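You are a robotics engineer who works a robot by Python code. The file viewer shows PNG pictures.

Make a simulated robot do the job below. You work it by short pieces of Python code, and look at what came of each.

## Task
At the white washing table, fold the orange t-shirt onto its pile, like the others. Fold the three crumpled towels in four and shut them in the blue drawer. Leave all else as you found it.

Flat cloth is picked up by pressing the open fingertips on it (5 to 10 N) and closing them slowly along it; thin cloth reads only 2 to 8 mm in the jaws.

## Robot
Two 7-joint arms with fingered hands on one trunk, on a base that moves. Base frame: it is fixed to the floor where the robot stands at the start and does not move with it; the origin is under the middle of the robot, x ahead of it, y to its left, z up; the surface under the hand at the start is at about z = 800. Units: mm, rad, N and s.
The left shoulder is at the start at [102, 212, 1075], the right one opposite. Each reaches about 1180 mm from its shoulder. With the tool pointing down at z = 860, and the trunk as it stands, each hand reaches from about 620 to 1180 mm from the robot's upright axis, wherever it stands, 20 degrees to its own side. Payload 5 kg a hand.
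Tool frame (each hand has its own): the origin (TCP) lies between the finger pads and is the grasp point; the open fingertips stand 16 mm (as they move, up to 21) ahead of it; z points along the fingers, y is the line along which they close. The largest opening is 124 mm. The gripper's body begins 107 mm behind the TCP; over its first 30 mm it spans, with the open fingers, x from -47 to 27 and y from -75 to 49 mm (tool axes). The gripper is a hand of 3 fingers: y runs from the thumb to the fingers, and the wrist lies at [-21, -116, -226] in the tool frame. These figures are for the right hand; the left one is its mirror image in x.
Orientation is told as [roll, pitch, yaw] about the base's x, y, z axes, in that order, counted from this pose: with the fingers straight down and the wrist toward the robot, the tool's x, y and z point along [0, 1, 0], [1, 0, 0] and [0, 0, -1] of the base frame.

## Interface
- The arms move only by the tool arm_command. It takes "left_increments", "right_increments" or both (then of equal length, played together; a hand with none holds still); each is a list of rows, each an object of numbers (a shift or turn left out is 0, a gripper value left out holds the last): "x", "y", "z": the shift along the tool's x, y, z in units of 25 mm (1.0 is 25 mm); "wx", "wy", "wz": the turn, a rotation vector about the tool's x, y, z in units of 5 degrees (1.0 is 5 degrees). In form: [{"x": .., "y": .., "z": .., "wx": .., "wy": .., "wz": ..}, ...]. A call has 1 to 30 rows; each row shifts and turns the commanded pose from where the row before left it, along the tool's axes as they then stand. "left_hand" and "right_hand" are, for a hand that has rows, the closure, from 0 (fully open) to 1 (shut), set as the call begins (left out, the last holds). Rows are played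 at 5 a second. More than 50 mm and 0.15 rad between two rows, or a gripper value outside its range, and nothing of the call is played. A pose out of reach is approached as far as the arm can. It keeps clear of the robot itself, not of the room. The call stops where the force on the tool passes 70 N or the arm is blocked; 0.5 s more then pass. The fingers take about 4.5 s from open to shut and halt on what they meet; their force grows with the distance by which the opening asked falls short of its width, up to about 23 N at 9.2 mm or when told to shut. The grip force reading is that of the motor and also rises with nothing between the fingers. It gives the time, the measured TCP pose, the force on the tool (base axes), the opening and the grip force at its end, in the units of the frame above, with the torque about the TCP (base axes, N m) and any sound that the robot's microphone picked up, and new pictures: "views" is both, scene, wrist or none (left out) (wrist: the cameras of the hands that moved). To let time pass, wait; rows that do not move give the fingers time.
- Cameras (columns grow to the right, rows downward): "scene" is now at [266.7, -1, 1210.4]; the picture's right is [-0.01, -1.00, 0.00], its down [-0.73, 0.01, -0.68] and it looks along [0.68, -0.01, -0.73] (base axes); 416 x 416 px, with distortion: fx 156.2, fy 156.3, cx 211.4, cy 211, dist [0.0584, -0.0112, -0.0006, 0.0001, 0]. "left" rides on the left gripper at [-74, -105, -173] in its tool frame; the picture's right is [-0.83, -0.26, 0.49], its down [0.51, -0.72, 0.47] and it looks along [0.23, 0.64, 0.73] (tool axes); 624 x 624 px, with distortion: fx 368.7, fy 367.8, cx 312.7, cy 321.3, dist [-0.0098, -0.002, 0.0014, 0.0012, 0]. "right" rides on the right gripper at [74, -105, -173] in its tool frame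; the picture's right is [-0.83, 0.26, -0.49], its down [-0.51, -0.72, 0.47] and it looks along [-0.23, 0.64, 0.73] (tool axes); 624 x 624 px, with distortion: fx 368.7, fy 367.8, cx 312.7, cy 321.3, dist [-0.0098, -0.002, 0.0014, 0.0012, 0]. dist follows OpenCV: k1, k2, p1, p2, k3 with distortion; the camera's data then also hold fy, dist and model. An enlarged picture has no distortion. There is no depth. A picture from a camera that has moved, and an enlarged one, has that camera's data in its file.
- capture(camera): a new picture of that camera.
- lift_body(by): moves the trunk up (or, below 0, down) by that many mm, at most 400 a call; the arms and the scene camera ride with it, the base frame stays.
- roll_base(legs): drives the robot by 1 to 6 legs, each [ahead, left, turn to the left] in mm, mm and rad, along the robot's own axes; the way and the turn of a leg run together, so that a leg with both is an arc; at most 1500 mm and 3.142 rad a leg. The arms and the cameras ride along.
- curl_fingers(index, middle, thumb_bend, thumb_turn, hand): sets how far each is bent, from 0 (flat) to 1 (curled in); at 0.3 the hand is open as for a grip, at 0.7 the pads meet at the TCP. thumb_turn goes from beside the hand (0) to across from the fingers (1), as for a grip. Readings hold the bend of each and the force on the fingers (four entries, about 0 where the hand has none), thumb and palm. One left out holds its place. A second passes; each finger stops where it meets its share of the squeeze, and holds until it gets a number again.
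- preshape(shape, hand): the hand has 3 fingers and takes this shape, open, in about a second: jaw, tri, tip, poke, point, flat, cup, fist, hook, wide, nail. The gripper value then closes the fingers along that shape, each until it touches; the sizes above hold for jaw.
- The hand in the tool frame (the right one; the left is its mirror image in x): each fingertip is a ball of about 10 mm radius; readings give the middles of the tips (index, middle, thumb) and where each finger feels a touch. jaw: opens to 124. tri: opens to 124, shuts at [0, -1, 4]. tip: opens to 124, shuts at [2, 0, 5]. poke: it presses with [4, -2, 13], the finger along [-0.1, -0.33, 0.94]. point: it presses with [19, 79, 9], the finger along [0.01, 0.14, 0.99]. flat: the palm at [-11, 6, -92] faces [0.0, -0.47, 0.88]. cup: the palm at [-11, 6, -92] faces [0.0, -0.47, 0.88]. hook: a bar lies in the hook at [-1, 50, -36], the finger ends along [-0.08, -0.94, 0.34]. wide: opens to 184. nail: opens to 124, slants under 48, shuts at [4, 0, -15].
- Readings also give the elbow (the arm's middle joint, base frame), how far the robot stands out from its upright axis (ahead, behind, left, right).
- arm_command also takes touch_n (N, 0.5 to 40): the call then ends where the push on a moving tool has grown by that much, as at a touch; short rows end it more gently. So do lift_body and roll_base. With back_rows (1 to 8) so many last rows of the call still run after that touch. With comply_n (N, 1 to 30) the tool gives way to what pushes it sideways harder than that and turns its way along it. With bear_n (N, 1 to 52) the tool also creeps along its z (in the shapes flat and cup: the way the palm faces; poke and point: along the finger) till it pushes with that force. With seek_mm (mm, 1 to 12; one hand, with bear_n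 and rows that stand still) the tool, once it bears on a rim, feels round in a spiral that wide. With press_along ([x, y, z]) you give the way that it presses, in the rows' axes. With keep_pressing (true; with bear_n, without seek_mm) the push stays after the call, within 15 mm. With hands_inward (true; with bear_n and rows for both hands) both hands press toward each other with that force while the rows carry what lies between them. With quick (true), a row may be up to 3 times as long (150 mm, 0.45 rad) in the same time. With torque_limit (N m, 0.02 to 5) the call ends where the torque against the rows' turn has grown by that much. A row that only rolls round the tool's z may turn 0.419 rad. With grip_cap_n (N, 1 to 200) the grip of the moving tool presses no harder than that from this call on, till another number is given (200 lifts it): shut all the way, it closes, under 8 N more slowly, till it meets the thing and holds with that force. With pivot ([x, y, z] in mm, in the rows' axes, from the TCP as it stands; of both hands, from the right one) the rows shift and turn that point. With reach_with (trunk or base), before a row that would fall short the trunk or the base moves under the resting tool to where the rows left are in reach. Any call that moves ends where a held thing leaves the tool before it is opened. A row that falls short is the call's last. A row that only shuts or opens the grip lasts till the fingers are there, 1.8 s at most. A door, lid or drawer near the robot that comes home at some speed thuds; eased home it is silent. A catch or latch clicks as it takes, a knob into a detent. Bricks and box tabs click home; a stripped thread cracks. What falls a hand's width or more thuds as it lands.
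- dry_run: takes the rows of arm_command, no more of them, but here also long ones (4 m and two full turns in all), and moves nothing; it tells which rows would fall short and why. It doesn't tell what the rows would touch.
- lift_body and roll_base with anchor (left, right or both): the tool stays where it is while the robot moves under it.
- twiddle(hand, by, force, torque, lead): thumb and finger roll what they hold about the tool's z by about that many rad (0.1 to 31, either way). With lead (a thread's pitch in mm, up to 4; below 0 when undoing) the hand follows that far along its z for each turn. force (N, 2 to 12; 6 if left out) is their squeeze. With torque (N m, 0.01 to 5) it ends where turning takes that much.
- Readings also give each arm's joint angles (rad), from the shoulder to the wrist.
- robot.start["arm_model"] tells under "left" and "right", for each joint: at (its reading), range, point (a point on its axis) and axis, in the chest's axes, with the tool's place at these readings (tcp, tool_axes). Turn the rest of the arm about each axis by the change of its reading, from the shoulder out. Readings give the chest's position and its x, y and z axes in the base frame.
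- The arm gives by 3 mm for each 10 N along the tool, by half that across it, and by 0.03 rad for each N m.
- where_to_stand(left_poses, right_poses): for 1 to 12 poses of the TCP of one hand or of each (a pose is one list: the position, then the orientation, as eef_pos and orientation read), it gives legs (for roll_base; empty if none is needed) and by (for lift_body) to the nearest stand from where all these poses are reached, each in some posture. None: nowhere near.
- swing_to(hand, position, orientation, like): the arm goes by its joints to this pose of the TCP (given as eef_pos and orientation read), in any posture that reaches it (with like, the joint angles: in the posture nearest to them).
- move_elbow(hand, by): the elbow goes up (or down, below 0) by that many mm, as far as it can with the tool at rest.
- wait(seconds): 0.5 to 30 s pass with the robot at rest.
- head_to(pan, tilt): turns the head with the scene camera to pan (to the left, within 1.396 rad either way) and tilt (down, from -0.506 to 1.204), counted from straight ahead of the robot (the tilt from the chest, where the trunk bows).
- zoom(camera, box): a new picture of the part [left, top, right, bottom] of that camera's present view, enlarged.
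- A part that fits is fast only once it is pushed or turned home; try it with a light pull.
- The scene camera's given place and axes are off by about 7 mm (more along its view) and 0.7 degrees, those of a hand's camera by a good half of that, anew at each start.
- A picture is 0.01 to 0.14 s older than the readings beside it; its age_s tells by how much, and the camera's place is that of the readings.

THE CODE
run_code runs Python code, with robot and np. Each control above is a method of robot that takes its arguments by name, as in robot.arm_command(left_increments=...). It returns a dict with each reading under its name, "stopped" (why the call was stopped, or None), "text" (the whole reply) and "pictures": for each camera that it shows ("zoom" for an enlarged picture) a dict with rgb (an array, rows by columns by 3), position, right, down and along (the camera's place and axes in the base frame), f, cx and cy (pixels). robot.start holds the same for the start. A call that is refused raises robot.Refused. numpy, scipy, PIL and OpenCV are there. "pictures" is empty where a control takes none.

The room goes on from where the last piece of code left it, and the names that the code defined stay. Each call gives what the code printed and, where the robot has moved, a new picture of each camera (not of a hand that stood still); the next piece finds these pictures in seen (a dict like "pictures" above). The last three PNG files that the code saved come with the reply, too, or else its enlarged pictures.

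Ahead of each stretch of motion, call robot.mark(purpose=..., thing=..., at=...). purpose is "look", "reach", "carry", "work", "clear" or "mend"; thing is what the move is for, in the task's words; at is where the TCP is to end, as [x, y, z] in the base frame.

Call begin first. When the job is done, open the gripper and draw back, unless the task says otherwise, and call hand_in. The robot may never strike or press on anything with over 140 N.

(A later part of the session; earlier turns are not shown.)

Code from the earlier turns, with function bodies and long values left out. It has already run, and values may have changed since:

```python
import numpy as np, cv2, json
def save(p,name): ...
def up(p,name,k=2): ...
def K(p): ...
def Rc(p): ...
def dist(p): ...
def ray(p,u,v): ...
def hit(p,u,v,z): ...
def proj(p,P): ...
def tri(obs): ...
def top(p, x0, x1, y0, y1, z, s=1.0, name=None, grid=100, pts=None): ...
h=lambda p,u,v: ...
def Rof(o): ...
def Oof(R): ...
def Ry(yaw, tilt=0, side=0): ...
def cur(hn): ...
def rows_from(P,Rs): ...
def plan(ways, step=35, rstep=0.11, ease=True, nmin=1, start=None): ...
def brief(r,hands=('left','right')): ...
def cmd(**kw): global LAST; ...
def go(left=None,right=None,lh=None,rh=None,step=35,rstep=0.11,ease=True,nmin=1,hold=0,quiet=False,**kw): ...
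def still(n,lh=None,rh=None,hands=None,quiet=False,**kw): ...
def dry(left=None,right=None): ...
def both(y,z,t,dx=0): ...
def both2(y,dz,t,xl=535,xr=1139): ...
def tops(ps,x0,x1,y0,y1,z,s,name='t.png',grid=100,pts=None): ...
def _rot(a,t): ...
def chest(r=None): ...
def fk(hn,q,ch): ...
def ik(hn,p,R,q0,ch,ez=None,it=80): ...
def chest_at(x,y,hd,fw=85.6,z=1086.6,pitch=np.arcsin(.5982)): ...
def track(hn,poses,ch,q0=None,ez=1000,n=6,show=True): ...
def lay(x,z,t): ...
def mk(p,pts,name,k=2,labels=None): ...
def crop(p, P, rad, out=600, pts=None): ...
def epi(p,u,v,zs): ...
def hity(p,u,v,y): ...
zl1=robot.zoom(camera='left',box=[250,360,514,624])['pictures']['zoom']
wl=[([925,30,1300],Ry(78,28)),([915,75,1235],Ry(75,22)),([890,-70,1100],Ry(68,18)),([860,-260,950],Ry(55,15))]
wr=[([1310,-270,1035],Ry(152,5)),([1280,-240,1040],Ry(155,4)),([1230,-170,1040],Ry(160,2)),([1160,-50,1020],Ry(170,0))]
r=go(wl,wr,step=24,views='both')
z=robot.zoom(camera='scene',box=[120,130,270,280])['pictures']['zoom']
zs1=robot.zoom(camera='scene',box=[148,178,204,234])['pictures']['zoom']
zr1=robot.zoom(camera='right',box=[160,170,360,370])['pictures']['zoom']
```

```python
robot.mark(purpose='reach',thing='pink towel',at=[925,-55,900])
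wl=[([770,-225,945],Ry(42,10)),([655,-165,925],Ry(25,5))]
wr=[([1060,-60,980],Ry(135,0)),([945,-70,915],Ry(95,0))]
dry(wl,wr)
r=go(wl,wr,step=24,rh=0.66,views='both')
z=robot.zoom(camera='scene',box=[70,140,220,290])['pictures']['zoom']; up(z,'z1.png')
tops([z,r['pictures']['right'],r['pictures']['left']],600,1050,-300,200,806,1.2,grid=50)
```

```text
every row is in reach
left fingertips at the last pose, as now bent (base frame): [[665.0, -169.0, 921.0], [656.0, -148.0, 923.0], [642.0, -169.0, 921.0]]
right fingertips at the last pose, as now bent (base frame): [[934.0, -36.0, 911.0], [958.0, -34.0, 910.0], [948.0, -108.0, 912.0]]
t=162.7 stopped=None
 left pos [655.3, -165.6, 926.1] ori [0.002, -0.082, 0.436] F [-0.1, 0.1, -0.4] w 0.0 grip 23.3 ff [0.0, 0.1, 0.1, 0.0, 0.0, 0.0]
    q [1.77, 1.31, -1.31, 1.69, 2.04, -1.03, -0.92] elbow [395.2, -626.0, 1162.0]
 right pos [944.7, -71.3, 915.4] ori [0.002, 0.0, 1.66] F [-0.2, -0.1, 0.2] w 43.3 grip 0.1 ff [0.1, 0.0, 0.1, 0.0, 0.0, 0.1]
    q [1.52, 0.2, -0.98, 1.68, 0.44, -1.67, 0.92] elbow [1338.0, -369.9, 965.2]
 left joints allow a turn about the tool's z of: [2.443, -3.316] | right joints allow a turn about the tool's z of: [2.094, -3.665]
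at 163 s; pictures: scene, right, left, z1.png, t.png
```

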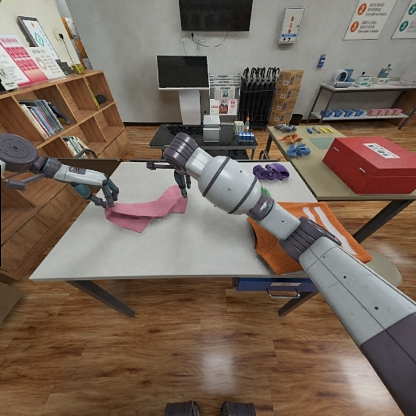

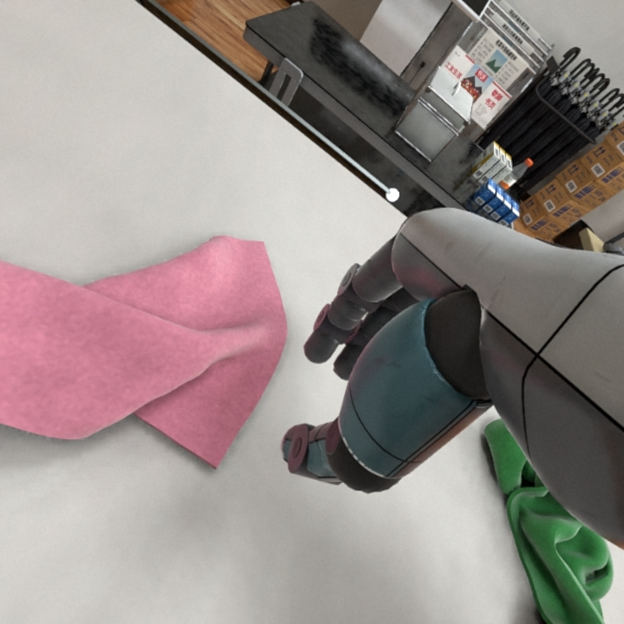

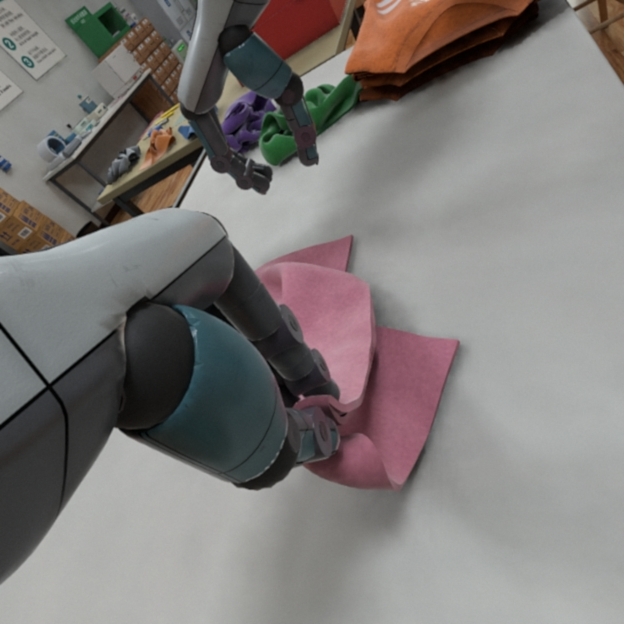

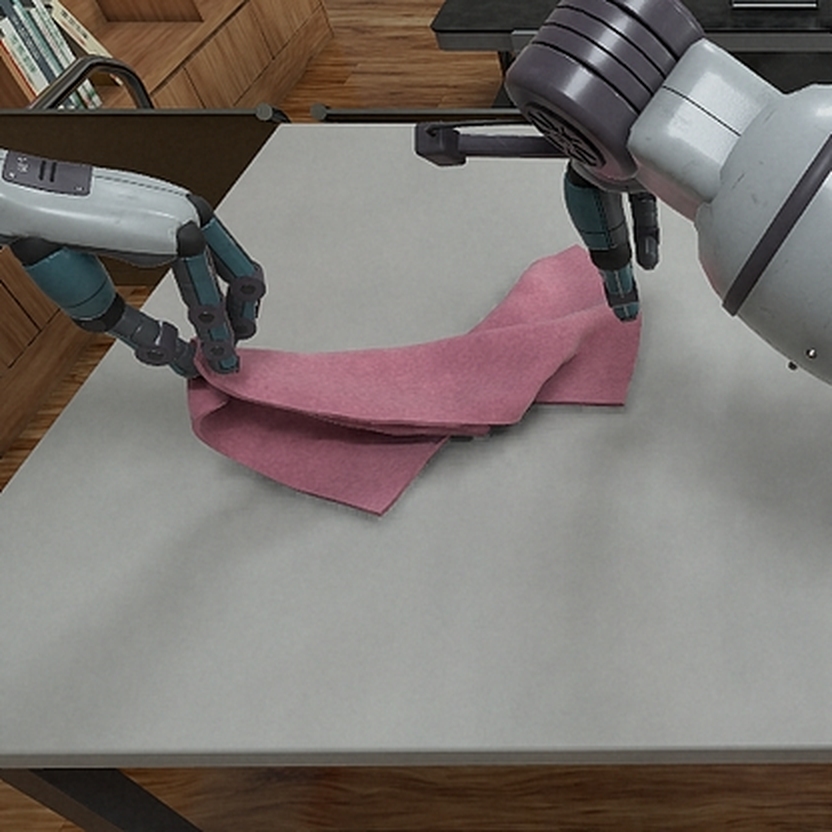

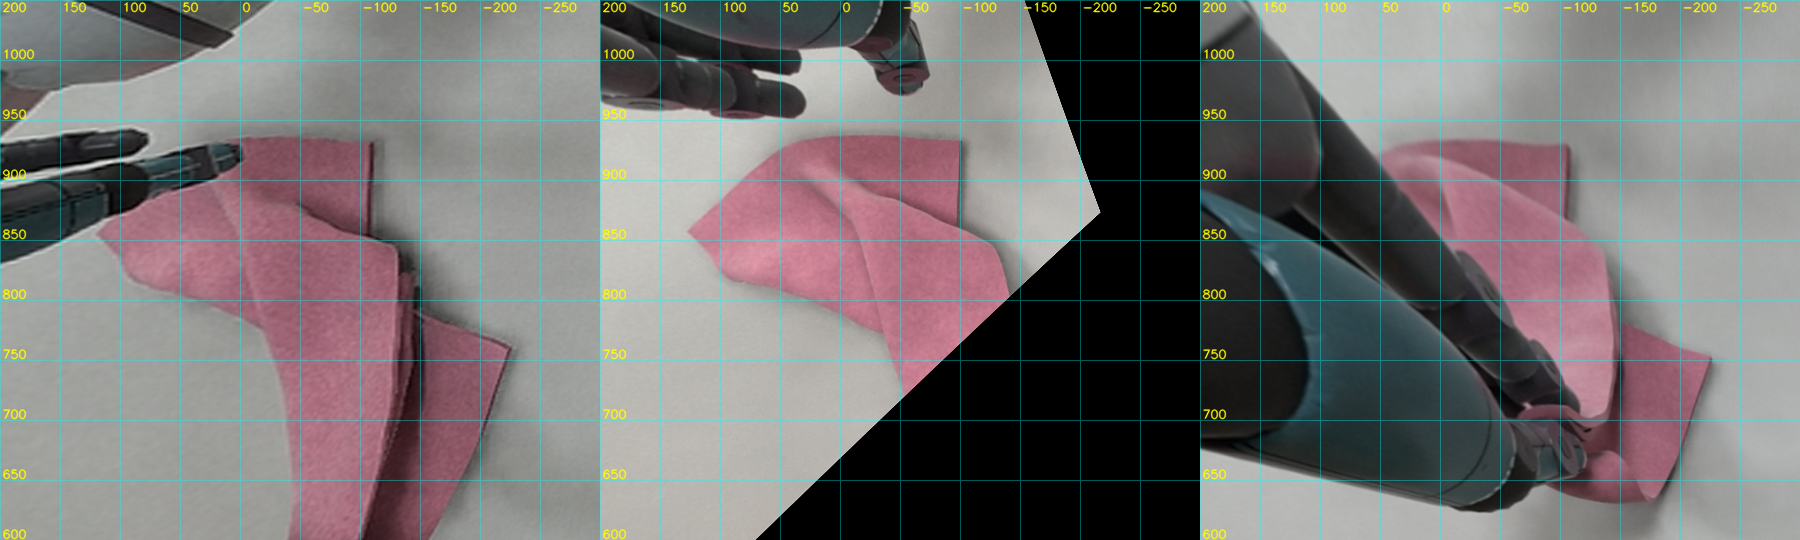

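```python
robot.mark(purpose='reach',thing='pink towel',at=[913,-66,820])
r=robot.move_elbow(hand='right',by=130); LAST=r; brief(r,['right'])
r=go(right=[([916,-66,865],Ry(90)),([913,-66,828],Ry(90))],rh=0.70,step=22)
robot.mark(purpose='work',thing='pink towel',at=[913,-66,818])
r=still(6,hands=['right'],bear_n=7,views='wrist')
z=robot.zoom(camera='right',box=[160,260,440,540])['pictures']['zoom']; up(z,'z1.png',1)
```

```text
t=164.4 stopped=None
 right pos [944.4, -70.9, 915.5] ori [0.002, 0.002, 1.661] F [-0.3, -0.1, 0.2] w 43.3 grip 0.1 ff [0.1, 0.0, 0.1, 0.0, 0.0, 0.0]
    q [1.84, 0.33, -1.38, 1.68, 0.74, -1.47, 1.22] elbow [1391.9, -329.8, 1094.0]
t=166.2 stopped=None
 right pos [913.6, -66.6, 827.8] ori [0.0, 0.0, 1.574] F [-0.2, 0.0, 0.3] w 38.4 grip 0.1 ff [0.0, 0.1, 0.0, 0.1, 0.0, 0.0]
    q [1.76, 0.24, -1.46, 1.57, 0.62, -1.43, 1.34] elbow [1352.1, -333.0, 1052.9]
 right joints allow a turn about the tool's z of: [2.094, -2.967]
t=168.0 stopped=None
 right pos [913.6, -66.1, 814.9] ori [0.0, -0.004, 1.573] F [0.3, -0.2, 6.1] w 38.6 grip 0.1 ff [0.1, 0.1, 0.0, 0.1, 0.1, 0.0]
    q [1.74, 0.24, -1.46, 1.56, 0.6, -1.42, 1.34] elbow [1351.1, -335.2, 1046.1]
 right joints allow a turn about the tool's z of: [2.269, -2.967]
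at 168 s; pictures: scene, right, z1.png
```

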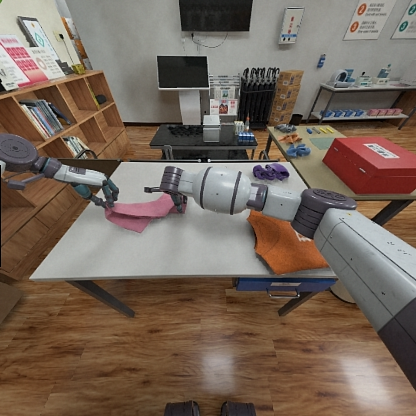

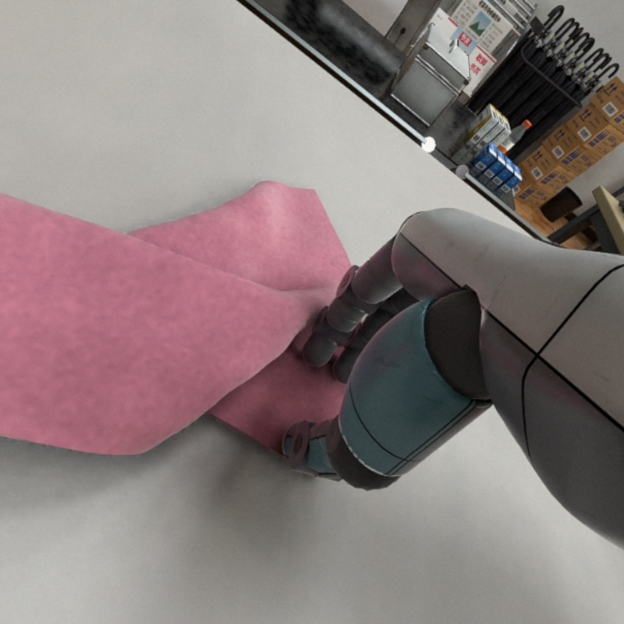

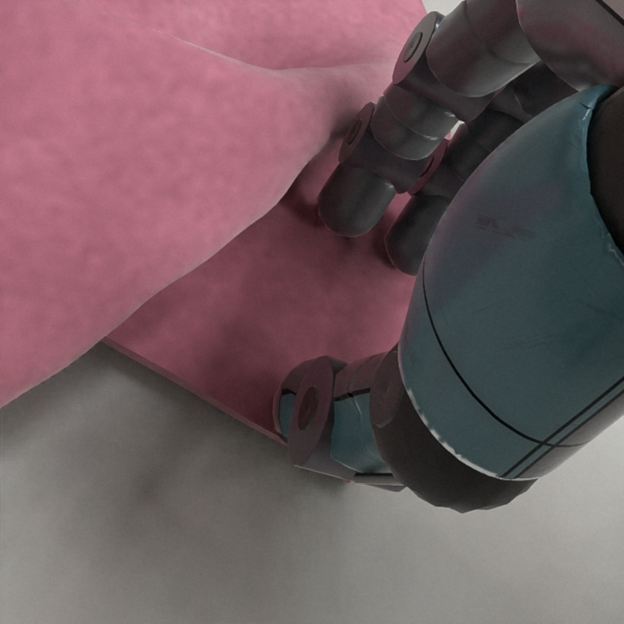

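```python
r=still(9,rh=1,bear_n=7)
robot.mark(purpose='work',thing='pink towel',at=[1030,-20,1110])
wl=[([658,-160,950],Ry(25,4)),([690,-90,1030],Ry(22,2)),([720,-10,1115],Ry(20,0))]
wr=[([920,-66,860],Ry(90,2)),([975,-50,980],Ry(90,10)),([1035,-10,1110],Ry(90,15))]
r=go(wl,wr,step=24,views='both')
z=robot.zoom(camera='scene',box=[70,80,240,250])['pictures']['zoom']; up(z,'z1.png')
```

```text
t=171.7 stopped=None
 right pos [913.3, -66.1, 815.6] ori [0.0, -0.002, 1.573] F [0.4, -0.2, 6.8] w 0.0 grip 23.3 ff [0.1, 0.0, 0.0, 0.0, 0.0, 0.1]
    q [1.74, 0.24, -1.46, 1.56, 0.6, -1.42, 1.34] elbow [1350.9, -335.0, 1045.2]
 right joints allow a turn about the tool's z of: [2.269, -2.967]
t=175.4 stopped=None
 left pos [719.6, -9.4, 1114.9] ori [-0.002, 0.002, 0.353] F [-0.2, 0.0, -0.6] w 0.0 grip 22.6 ff [0.0, 0.0, 0.1, 0.0, 0.1, 0.0]
    q [2.1, 0.86, -1.26, 1.19, 1.95, -1.45, -0.86] elbow [507.0, -443.0, 1215.8]
 right pos [1034.5, -10.1, 1105.8] ori [-0.003, -0.255, 1.569] F [-0.4, -0.2, 0.2] w 0.0 grip 3.1 ff [0.0, 0.1, 0.0, 0.1, 0.0, 0.0]
    q [2.02, 0.46, -1.28, 1.75, 0.7, -1.52, 1.18] elbow [1452.9, -337.0, 1182.0]
 left joints allow a turn about the tool's z of: [0.873, -3.84] | right joints allow a turn about the tool's z of: [1.92, -3.84]
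at 176 s; pictures: scene, right, left, z1.png
```

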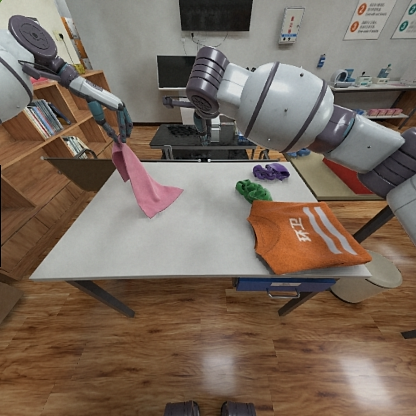

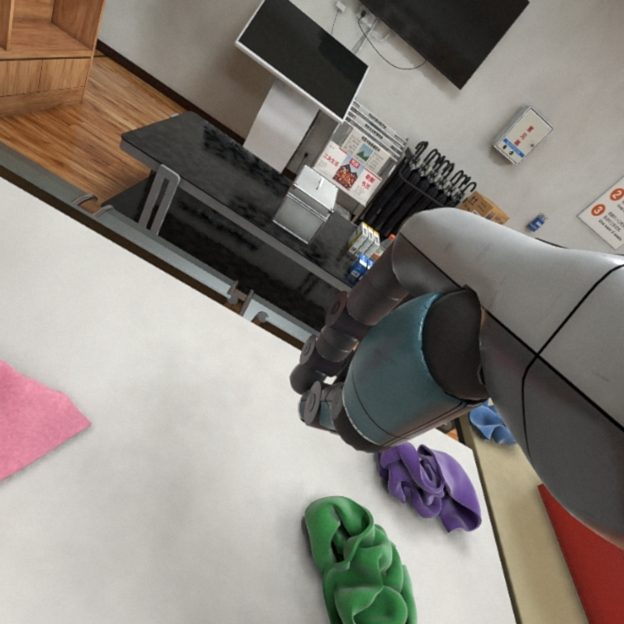

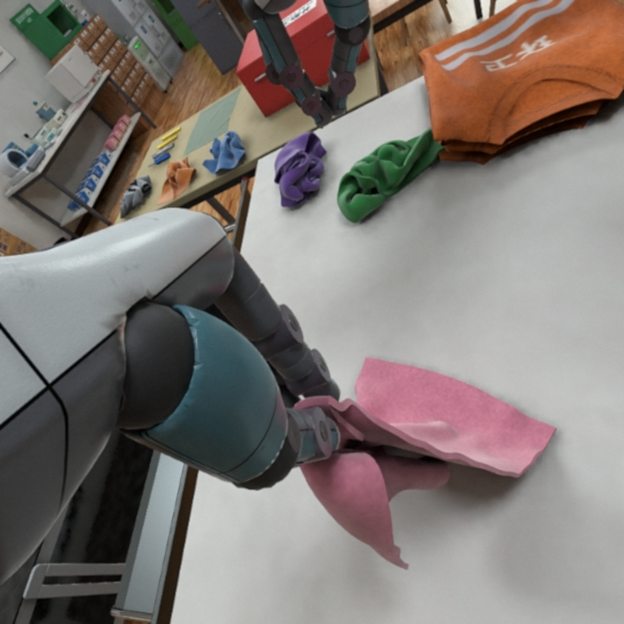

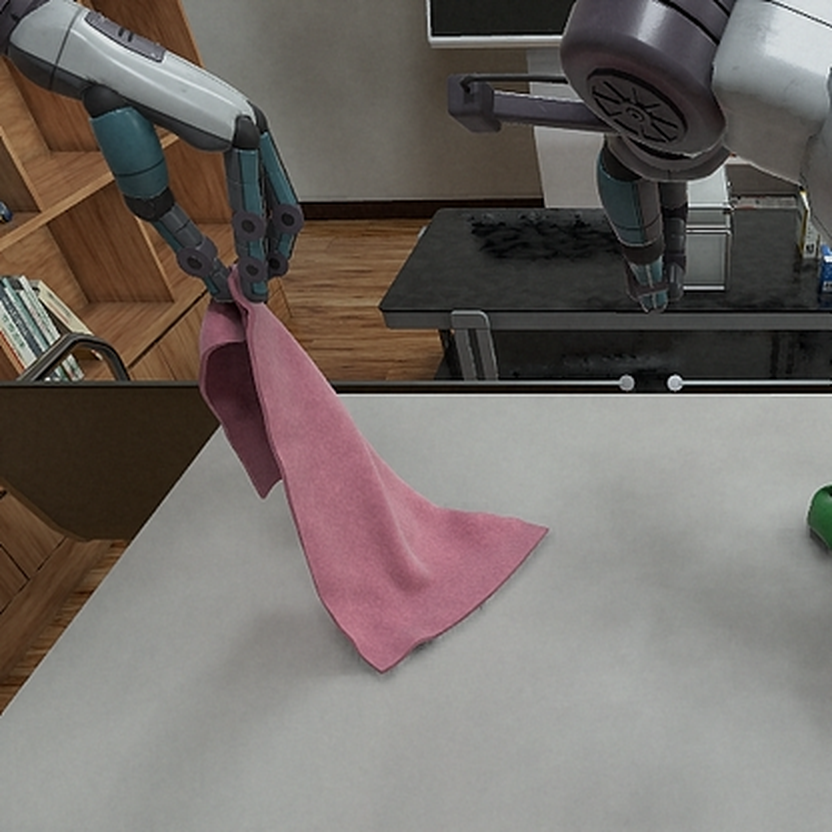

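```python
pl=r['pictures']['left']; pr=r['pictures']['right']
A=tri([h(z,382,672),(pl,556,428)]); D=tri([h(z,549,530),(pl,367,358),(pr,91,424)]); B=tri([h(z,264,497),(pl,408,568)])
print(A,D,B)
P=np.array(LAST['left_eef_pos']); print([np.linalg.norm(q[0]-P).round() for q in (A,D,B)],np.linalg.norm(A[0]-D[0]))
print(hit(pl,556,428,804),hit(pl,367,358,804),hit(z,191,336,804),hit(z,274.5,265,804))
zl1=robot.zoom(camera='left',box=[280,300,580,600])['pictures']['zoom']; up(zl1,'z1.png',1)
tops([z,pl],650,1000,-200,200,804,1.6,grid=50)
```

```text
(array([ 773.03115818, -141.7141018 ,  800.59618939]), array([4.4, 4.4])) (array([905.40944605,  82.81496597, 793.62782599]), array([1.4, 4.7, 5.4])) (array([637.04774505,  13.56470935, 885.51630863]), array([5.7, 5.7]))
[np.float64(345.0), np.float64(382.0), np.float64(245.0)] 260.7410045641577
[ 768.61050555 -144.21962876  804.        ] [898.02762966  73.84098829 804.        ] [ 778.45226871 -141.99499379  804.        ] [907.58808227  68.36332772 804.        ]
at 178 s; pictures: z1.png, t.png
```

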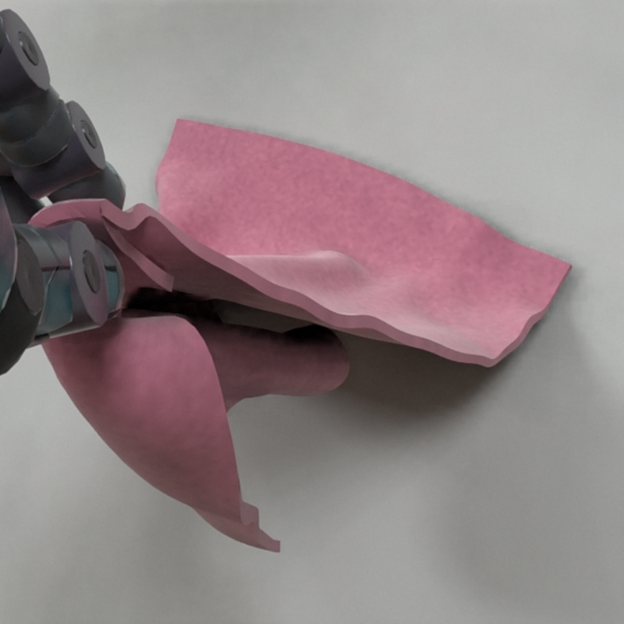

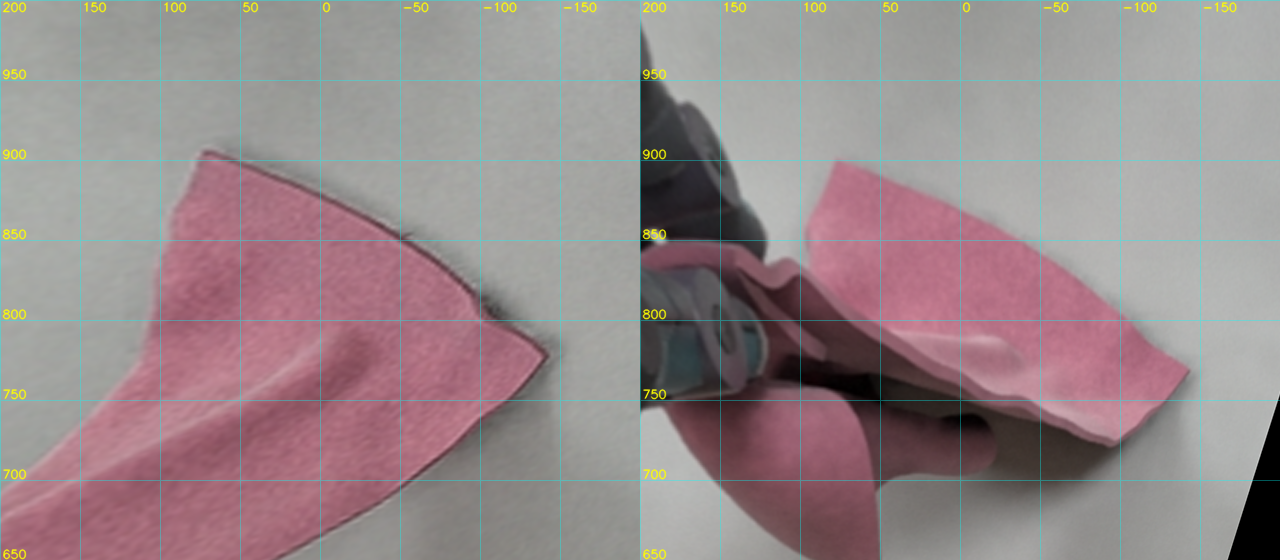

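```python
robot.mark(purpose='mend',thing='pink towel',at=[760,-100,900])
wl=[([610,-25,1050],Ry(15,2)),([490,-60,945],Ry(8,5))]
wr=[([900,-70,1030],Ry(130,8)),([785,-110,915],Ry(158,0))]
dry(wl,wr)
r=go(wl,wr,step=26,rh=0.58,views='both')
z=robot.zoom(camera='scene',box=[40,130,210,300])['pictures']['zoom']; up(z,'z1.png')
tops([z,r['pictures']['right'],r['pictures']['left']],500,1000,-250,200,805,1.3,grid=50)
```

```text
every row is in reach
left fingertips at the last pose, as now bent (base frame): [[499.0, -66.0, 939.0], [495.0, -43.0, 941.0], [476.0, -60.0, 939.0]]
right fingertips at the last pose, as now bent (base frame): [[776.0, -116.0, 910.0], [787.0, -92.0, 910.0], [792.0, -110.0, 912.0]]
t=181.8 stopped=None
 left pos [490.4, -59.2, 943.8] ori [-0.003, -0.087, 0.138] F [-0.1, -0.2, 0.1] w 0.0 grip 22.7 ff [0.0, 0.0, 0.0, 0.0, 0.0, 0.1]
    q [1.88, 0.96, -1.22, 0.78, 2.1, -1.64, -1.59] elbow [475.9, -482.0, 1151.1]
 right pos [784.6, -109.3, 915.5] ori [-0.003, -0.002, 2.759] F [-0.1, 0.0, 0.6] w 51.9 grip 0.1 ff [0.0, 0.1, 0.1, 0.1, 0.0, 0.1]
    q [1.87, 0.14, -1.39, 1.41, 1.29, -1.03, 0.05] elbow [1303.0, -313.1, 1103.0]
 left joints allow a turn about the tool's z of: [0.524, -4.538] | right joints allow a turn about the tool's z of: [2.618, -1.571]
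at 182 s; pictures: scene, right, left, z1.png, t.png
```

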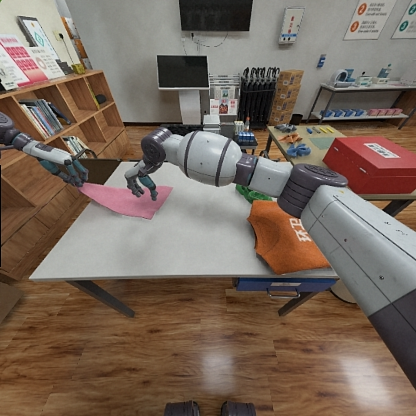

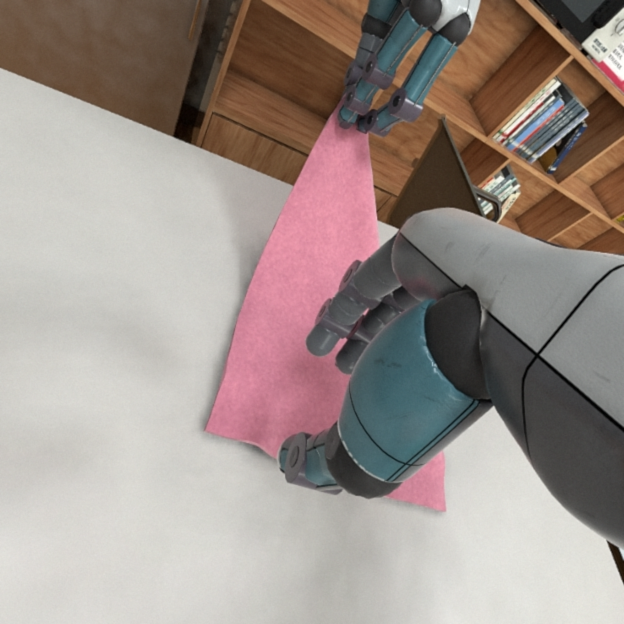

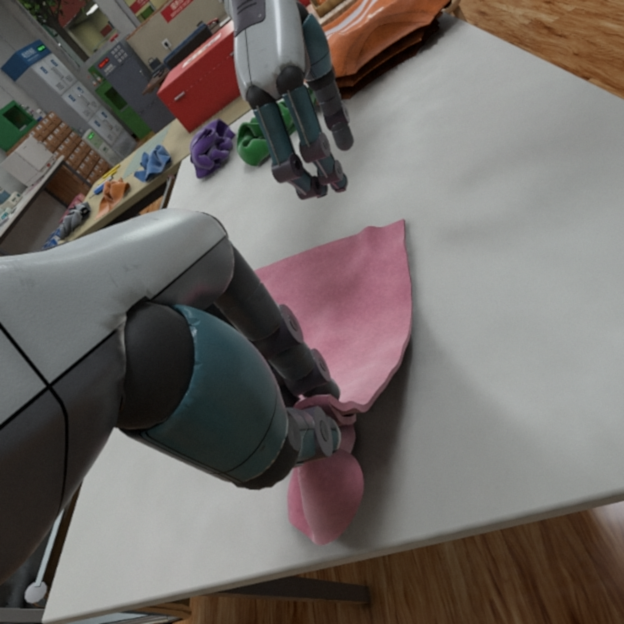

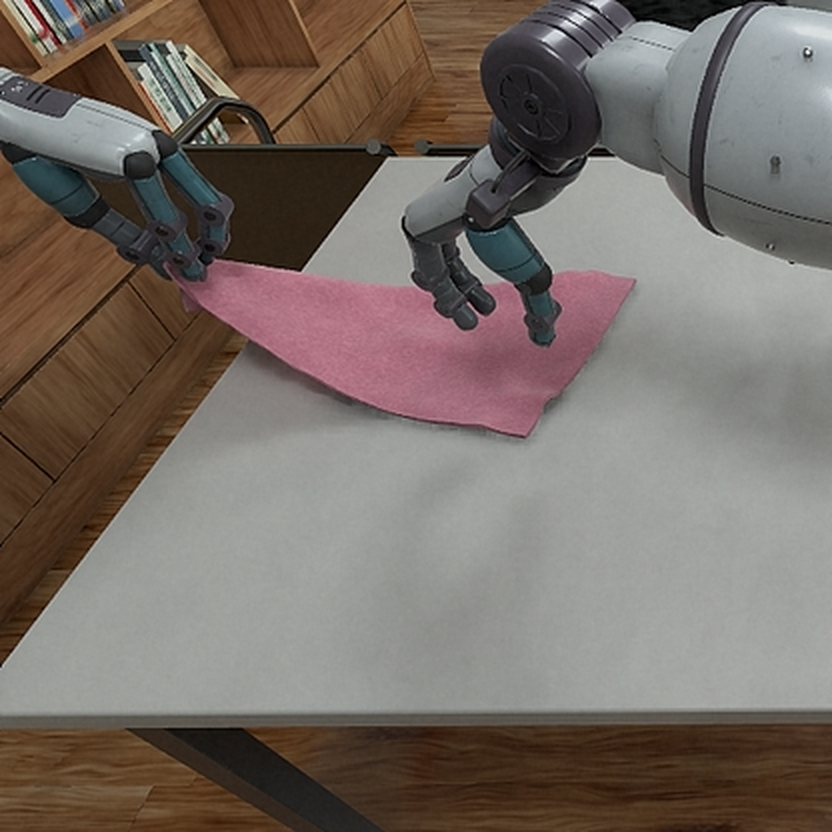

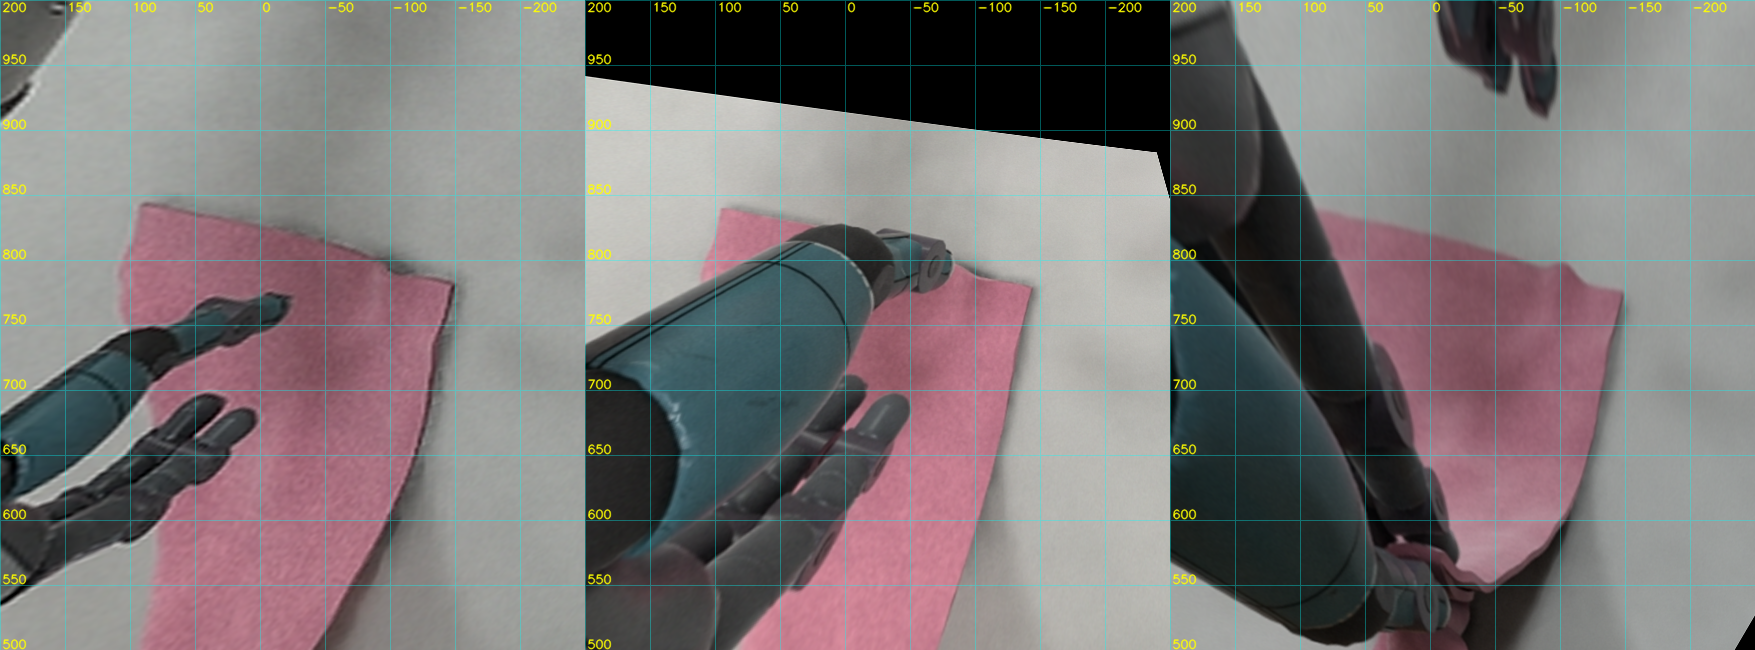

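```python
def pinch(hn,n=11,bear=7,pre=6,views='wrist',zoomit=True):
    hs=[hn] if isinstance(hn,str) else list(hn)
    r=still(pre,hands=hs,bear_n=bear,quiet=True)
    k=0
    while min(r[x+'_force'][2] for x in hs)<0.6*bear and k<3:
        r=still(3,hands=hs,bear_n=bear,quiet=True); k+=1
    brief(r,hs)
    r=still(n,lh=1 if 'left' in hs else None,rh=1 if 'right' in hs else None,bear_n=bear,views=views)
    if zoomit:
        for x in hs:
            zz=robot.zoom(camera=x,box=[200,290,420,510])['pictures']['zoom']; up(zz,'p_%s.png'%x,1)
    return r
robot.mark(purpose='mend',thing='pink towel',at=[735,-106,818])
r=go(right=[([742,-107,865],Ry(166)),([735,-106,826],Ry(167))],step=22,quiet=True)
r=pinch('right')
```

```text
t=185.6 stopped=None
 right pos [735.6, -105.1, 815.4] ori [-0.006, -0.004, 2.911] F [0.3, 0.2, 6.3] w 52.1 grip 0.2 ff [0.1, 0.1, 0.0, 0.0, 0.0, 0.0]
    q [1.75, 0.01, -1.42, 1.18, 1.35, -0.94, -0.25] elbow [1241.2, -326.9, 1051.1]
 right joints allow a turn about the tool's z of: [2.269, -1.047]
t=190.2 stopped=None
 right pos [734.2, -105.2, 815.4] ori [-0.005, -0.004, 2.91] F [-2.7, 1.9, 6.9] w 0.0 grip 23.0 ff [0.0, 0.0, 0.0, 0.0, 0.0, 0.1]
    q [1.75, 0.01, -1.42, 1.18, 1.35, -0.94, -0.25] elbow [1240.1, -326.9, 1051.0]
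 right joints allow a turn about the tool's z of: [2.269, -1.047]
at 190 s; pictures: scene, right, p_right.png
```

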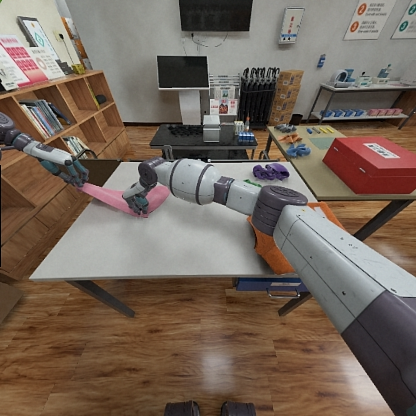

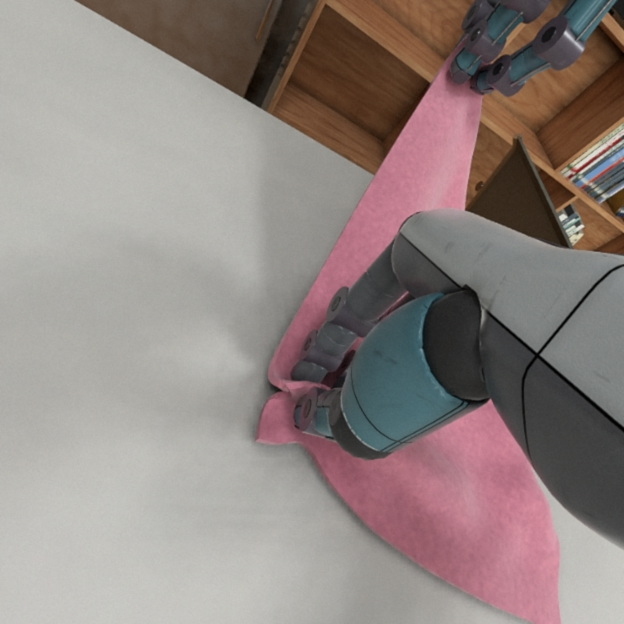

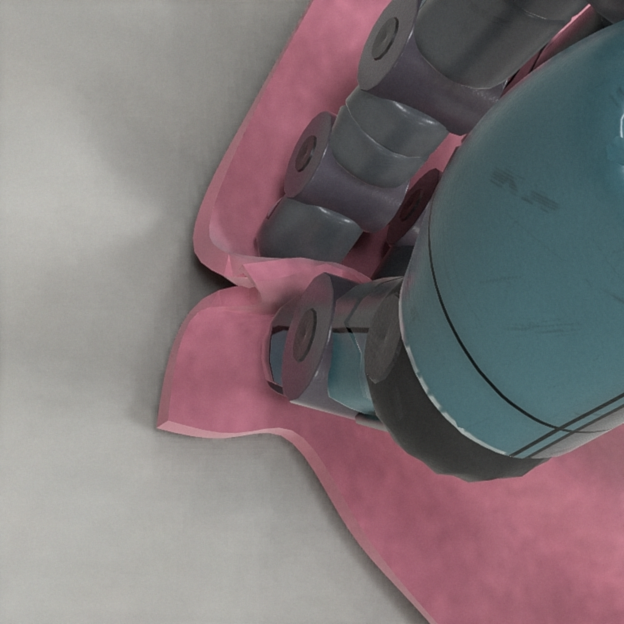

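```python
robot.mark(purpose='work',thing='pink towel',at=[1055,50,1090])
wl=[([497,-57,960],Ry(8,5)),([610,-10,1040],Ry(8,4)),([783,50,1093],Ry(8,4))]
wr=[([738,-102,850],Ry(167)),([868,-30,990],Ry(170,2)),([1055,50,1090],Ry(172,4))]
r=go(wl,wr,step=24,views='both')
z=robot.zoom(camera='scene',box=[90,80,260,250])['pictures']['zoom']; up(z,'z1.png')
```

```text
t=195.4 stopped=None
 left pos [781.8, 49.3, 1095.4] ori [0.005, -0.073, 0.136] F [0.7, 0.0, -0.2] w 0.0 grip 23.2 ff [0.0, 0.1, 0.0, 0.0, 0.0, 0.0]
    q [2.09, 0.64, -1.26, 0.89, 2.04, -1.52, -1.15] elbow [588.0, -376.8, 1215.1]
 right pos [1055.8, 52.5, 1085.7] ori [0.007, -0.063, 3.007] F [-1.1, 0.1, 0.1] w 0.0 grip 23.2 ff [0.1, 0.0, 0.1, 0.0, 0.0, 0.1]
    q [2.0, 0.32, -1.1, 0.96, 1.77, -1.4, -0.82] elbow [1390.0, -317.1, 1180.1]
 left joints allow a turn about the tool's z of: [0.524, -3.84] | right joints allow a turn about the tool's z of: [3.316, -0.524]
at 196 s; pictures: scene, right, left, z1.png
```

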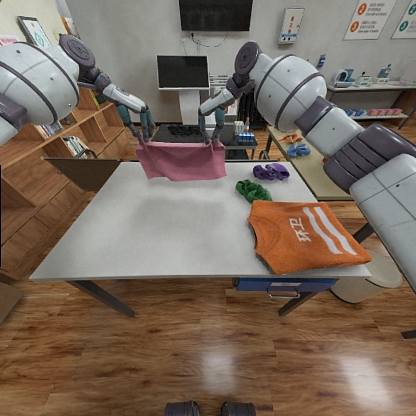

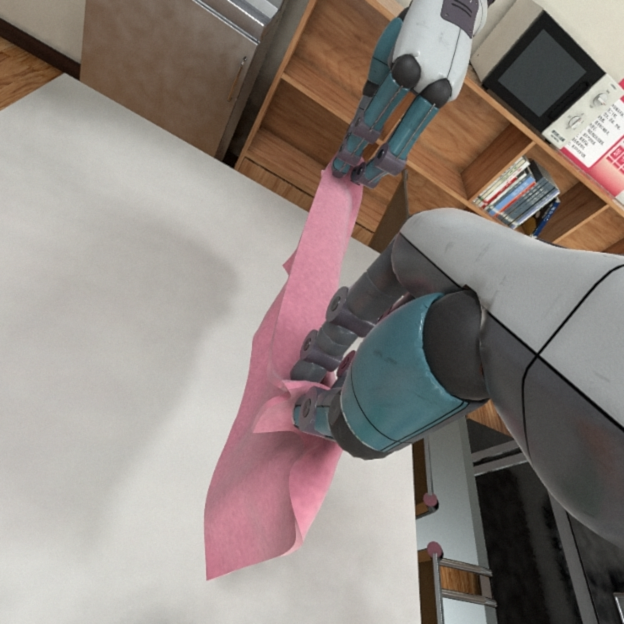

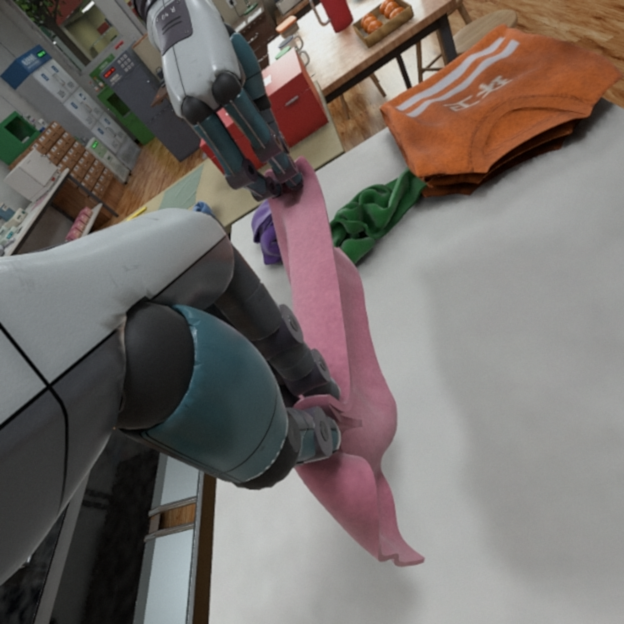

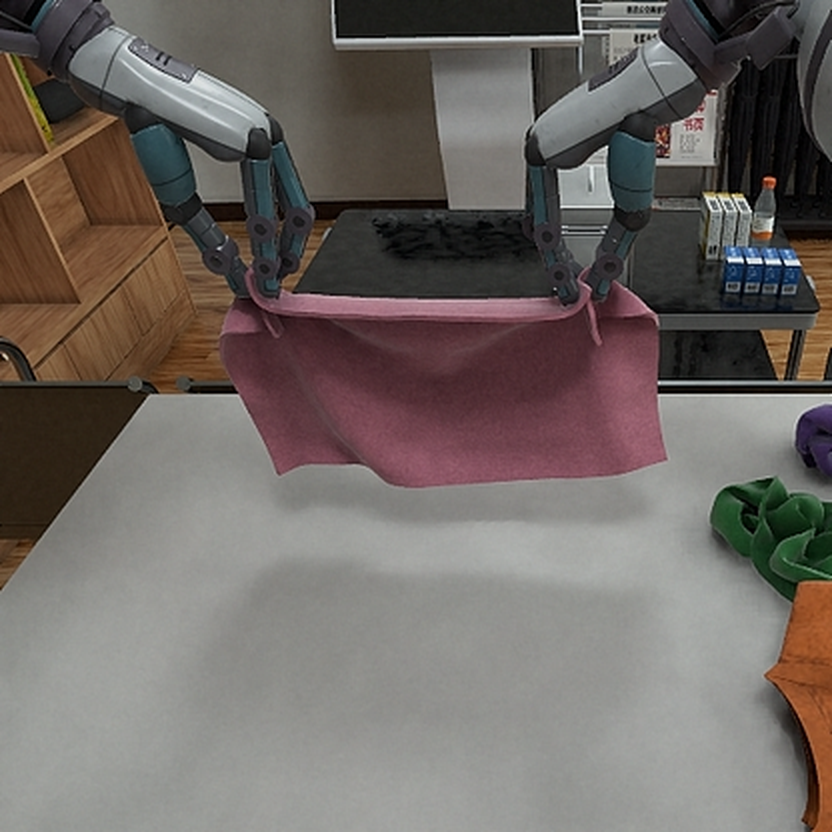

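```python
robot.mark(purpose='work',thing='pink towel',at=[1055,-205,828])
def two(xl,xr,y,z,yl=8,yr=172,t=0): return ([xl,y,z+4],Ry(yl,t)),([xr,y,z],Ry(yr,t))
seq=[two(783,1055,35,1025,6,174,2),two(783,1055,-85,915,4,176),two(783,1056,-175,843,2,178),two(782,1057,-205,825,2,178)]
r=go([s[0] for s in seq],[s[1] for s in seq],step=22)
robot.mark(purpose='clear',thing='pink towel',at=[1085,-150,900])
a=two(762,1077,-205,827,2,178)
r=go([a[0]],[a[1]],lh=0.58,rh=0.58,nmin=9,ease=False,quiet=True)
robot.mark(purpose='reach',thing='pink towel',at=[1085,-115,900])
seq=[two(755,1084,-203,870,6,174),two(748,1090,-160,925,50,130),two(750,1088,-115,905,90,90)]
r=go([s[0] for s in seq],[s[1] for s in seq],step=26,views='both')
z=robot.zoom(camera='scene',box=[90,130,260,300])['pictures']['zoom']; up(z,'z1.png')
tops([z,r['pictures']['left'],r['pictures']['right']],650,1200,-300,100,805,1.4,grid=50)
```

```text
t=200.8 stopped=None
 left pos [782.5, -205.6, 829.0] ori [-0.002, 0.002, 0.037] F [1.5, 0.1, 0.5] w 0.0 grip 23.4 ff [0.0, 0.0, 0.1, 0.0, 0.0, 0.0]
    q [1.68, 1.13, -1.36, 1.78, 1.93, -1.08, -1.06] elbow [430.8, -559.0, 1116.0]
 right pos [1055.4, -205.0, 824.4] ori [-0.007, 0.0, 3.102] F [-2.3, 0.3, 0.2] w 0.0 grip 23.1 ff [0.0, 0.0, 0.0, 0.0, 0.0, 0.1]
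    q [1.6, 0.68, -1.26, 1.83, 1.5, -1.07, -0.52] elbow [1545.0, -428.0, 1028.0]
 left joints allow a turn about the tool's z of: [2.443, -3.491] | right joints allow a turn about the tool's z of: [2.967, -2.793]
t=207.1 stopped=None
 left pos [749.9, -115.2, 909.6] ori [-0.006, -0.002, 1.569] F [-0.5, -0.1, 0.0] w 51.9 grip 0.0 ff [0.0, 0.1, 0.1, 0.0, 0.0, 0.1]
    q [1.79, 1.14, -1.36, 1.98, 0.93, -1.13, 0.94] elbow [427.0, -558.0, 1144.0]
 right pos [1089.2, -115.0, 905.2] ori [0.007, 0.0, 1.569] F [-0.3, -0.2, 0.0] w 51.0 grip 0.1 ff [0.0, 0.1, 0.1, 0.1, 0.0, 0.0]
    q [1.68, 0.6, -1.23, 1.95, 0.68, -1.55, 1.2] elbow [1513.9, -397.9, 1048.0]
 left joints allow a turn about the tool's z of: [3.665, -2.094] | right joints allow a turn about the tool's z of: [1.745, -4.014]
at 207 s; pictures: scene, right, left, z1.png, t.png
```

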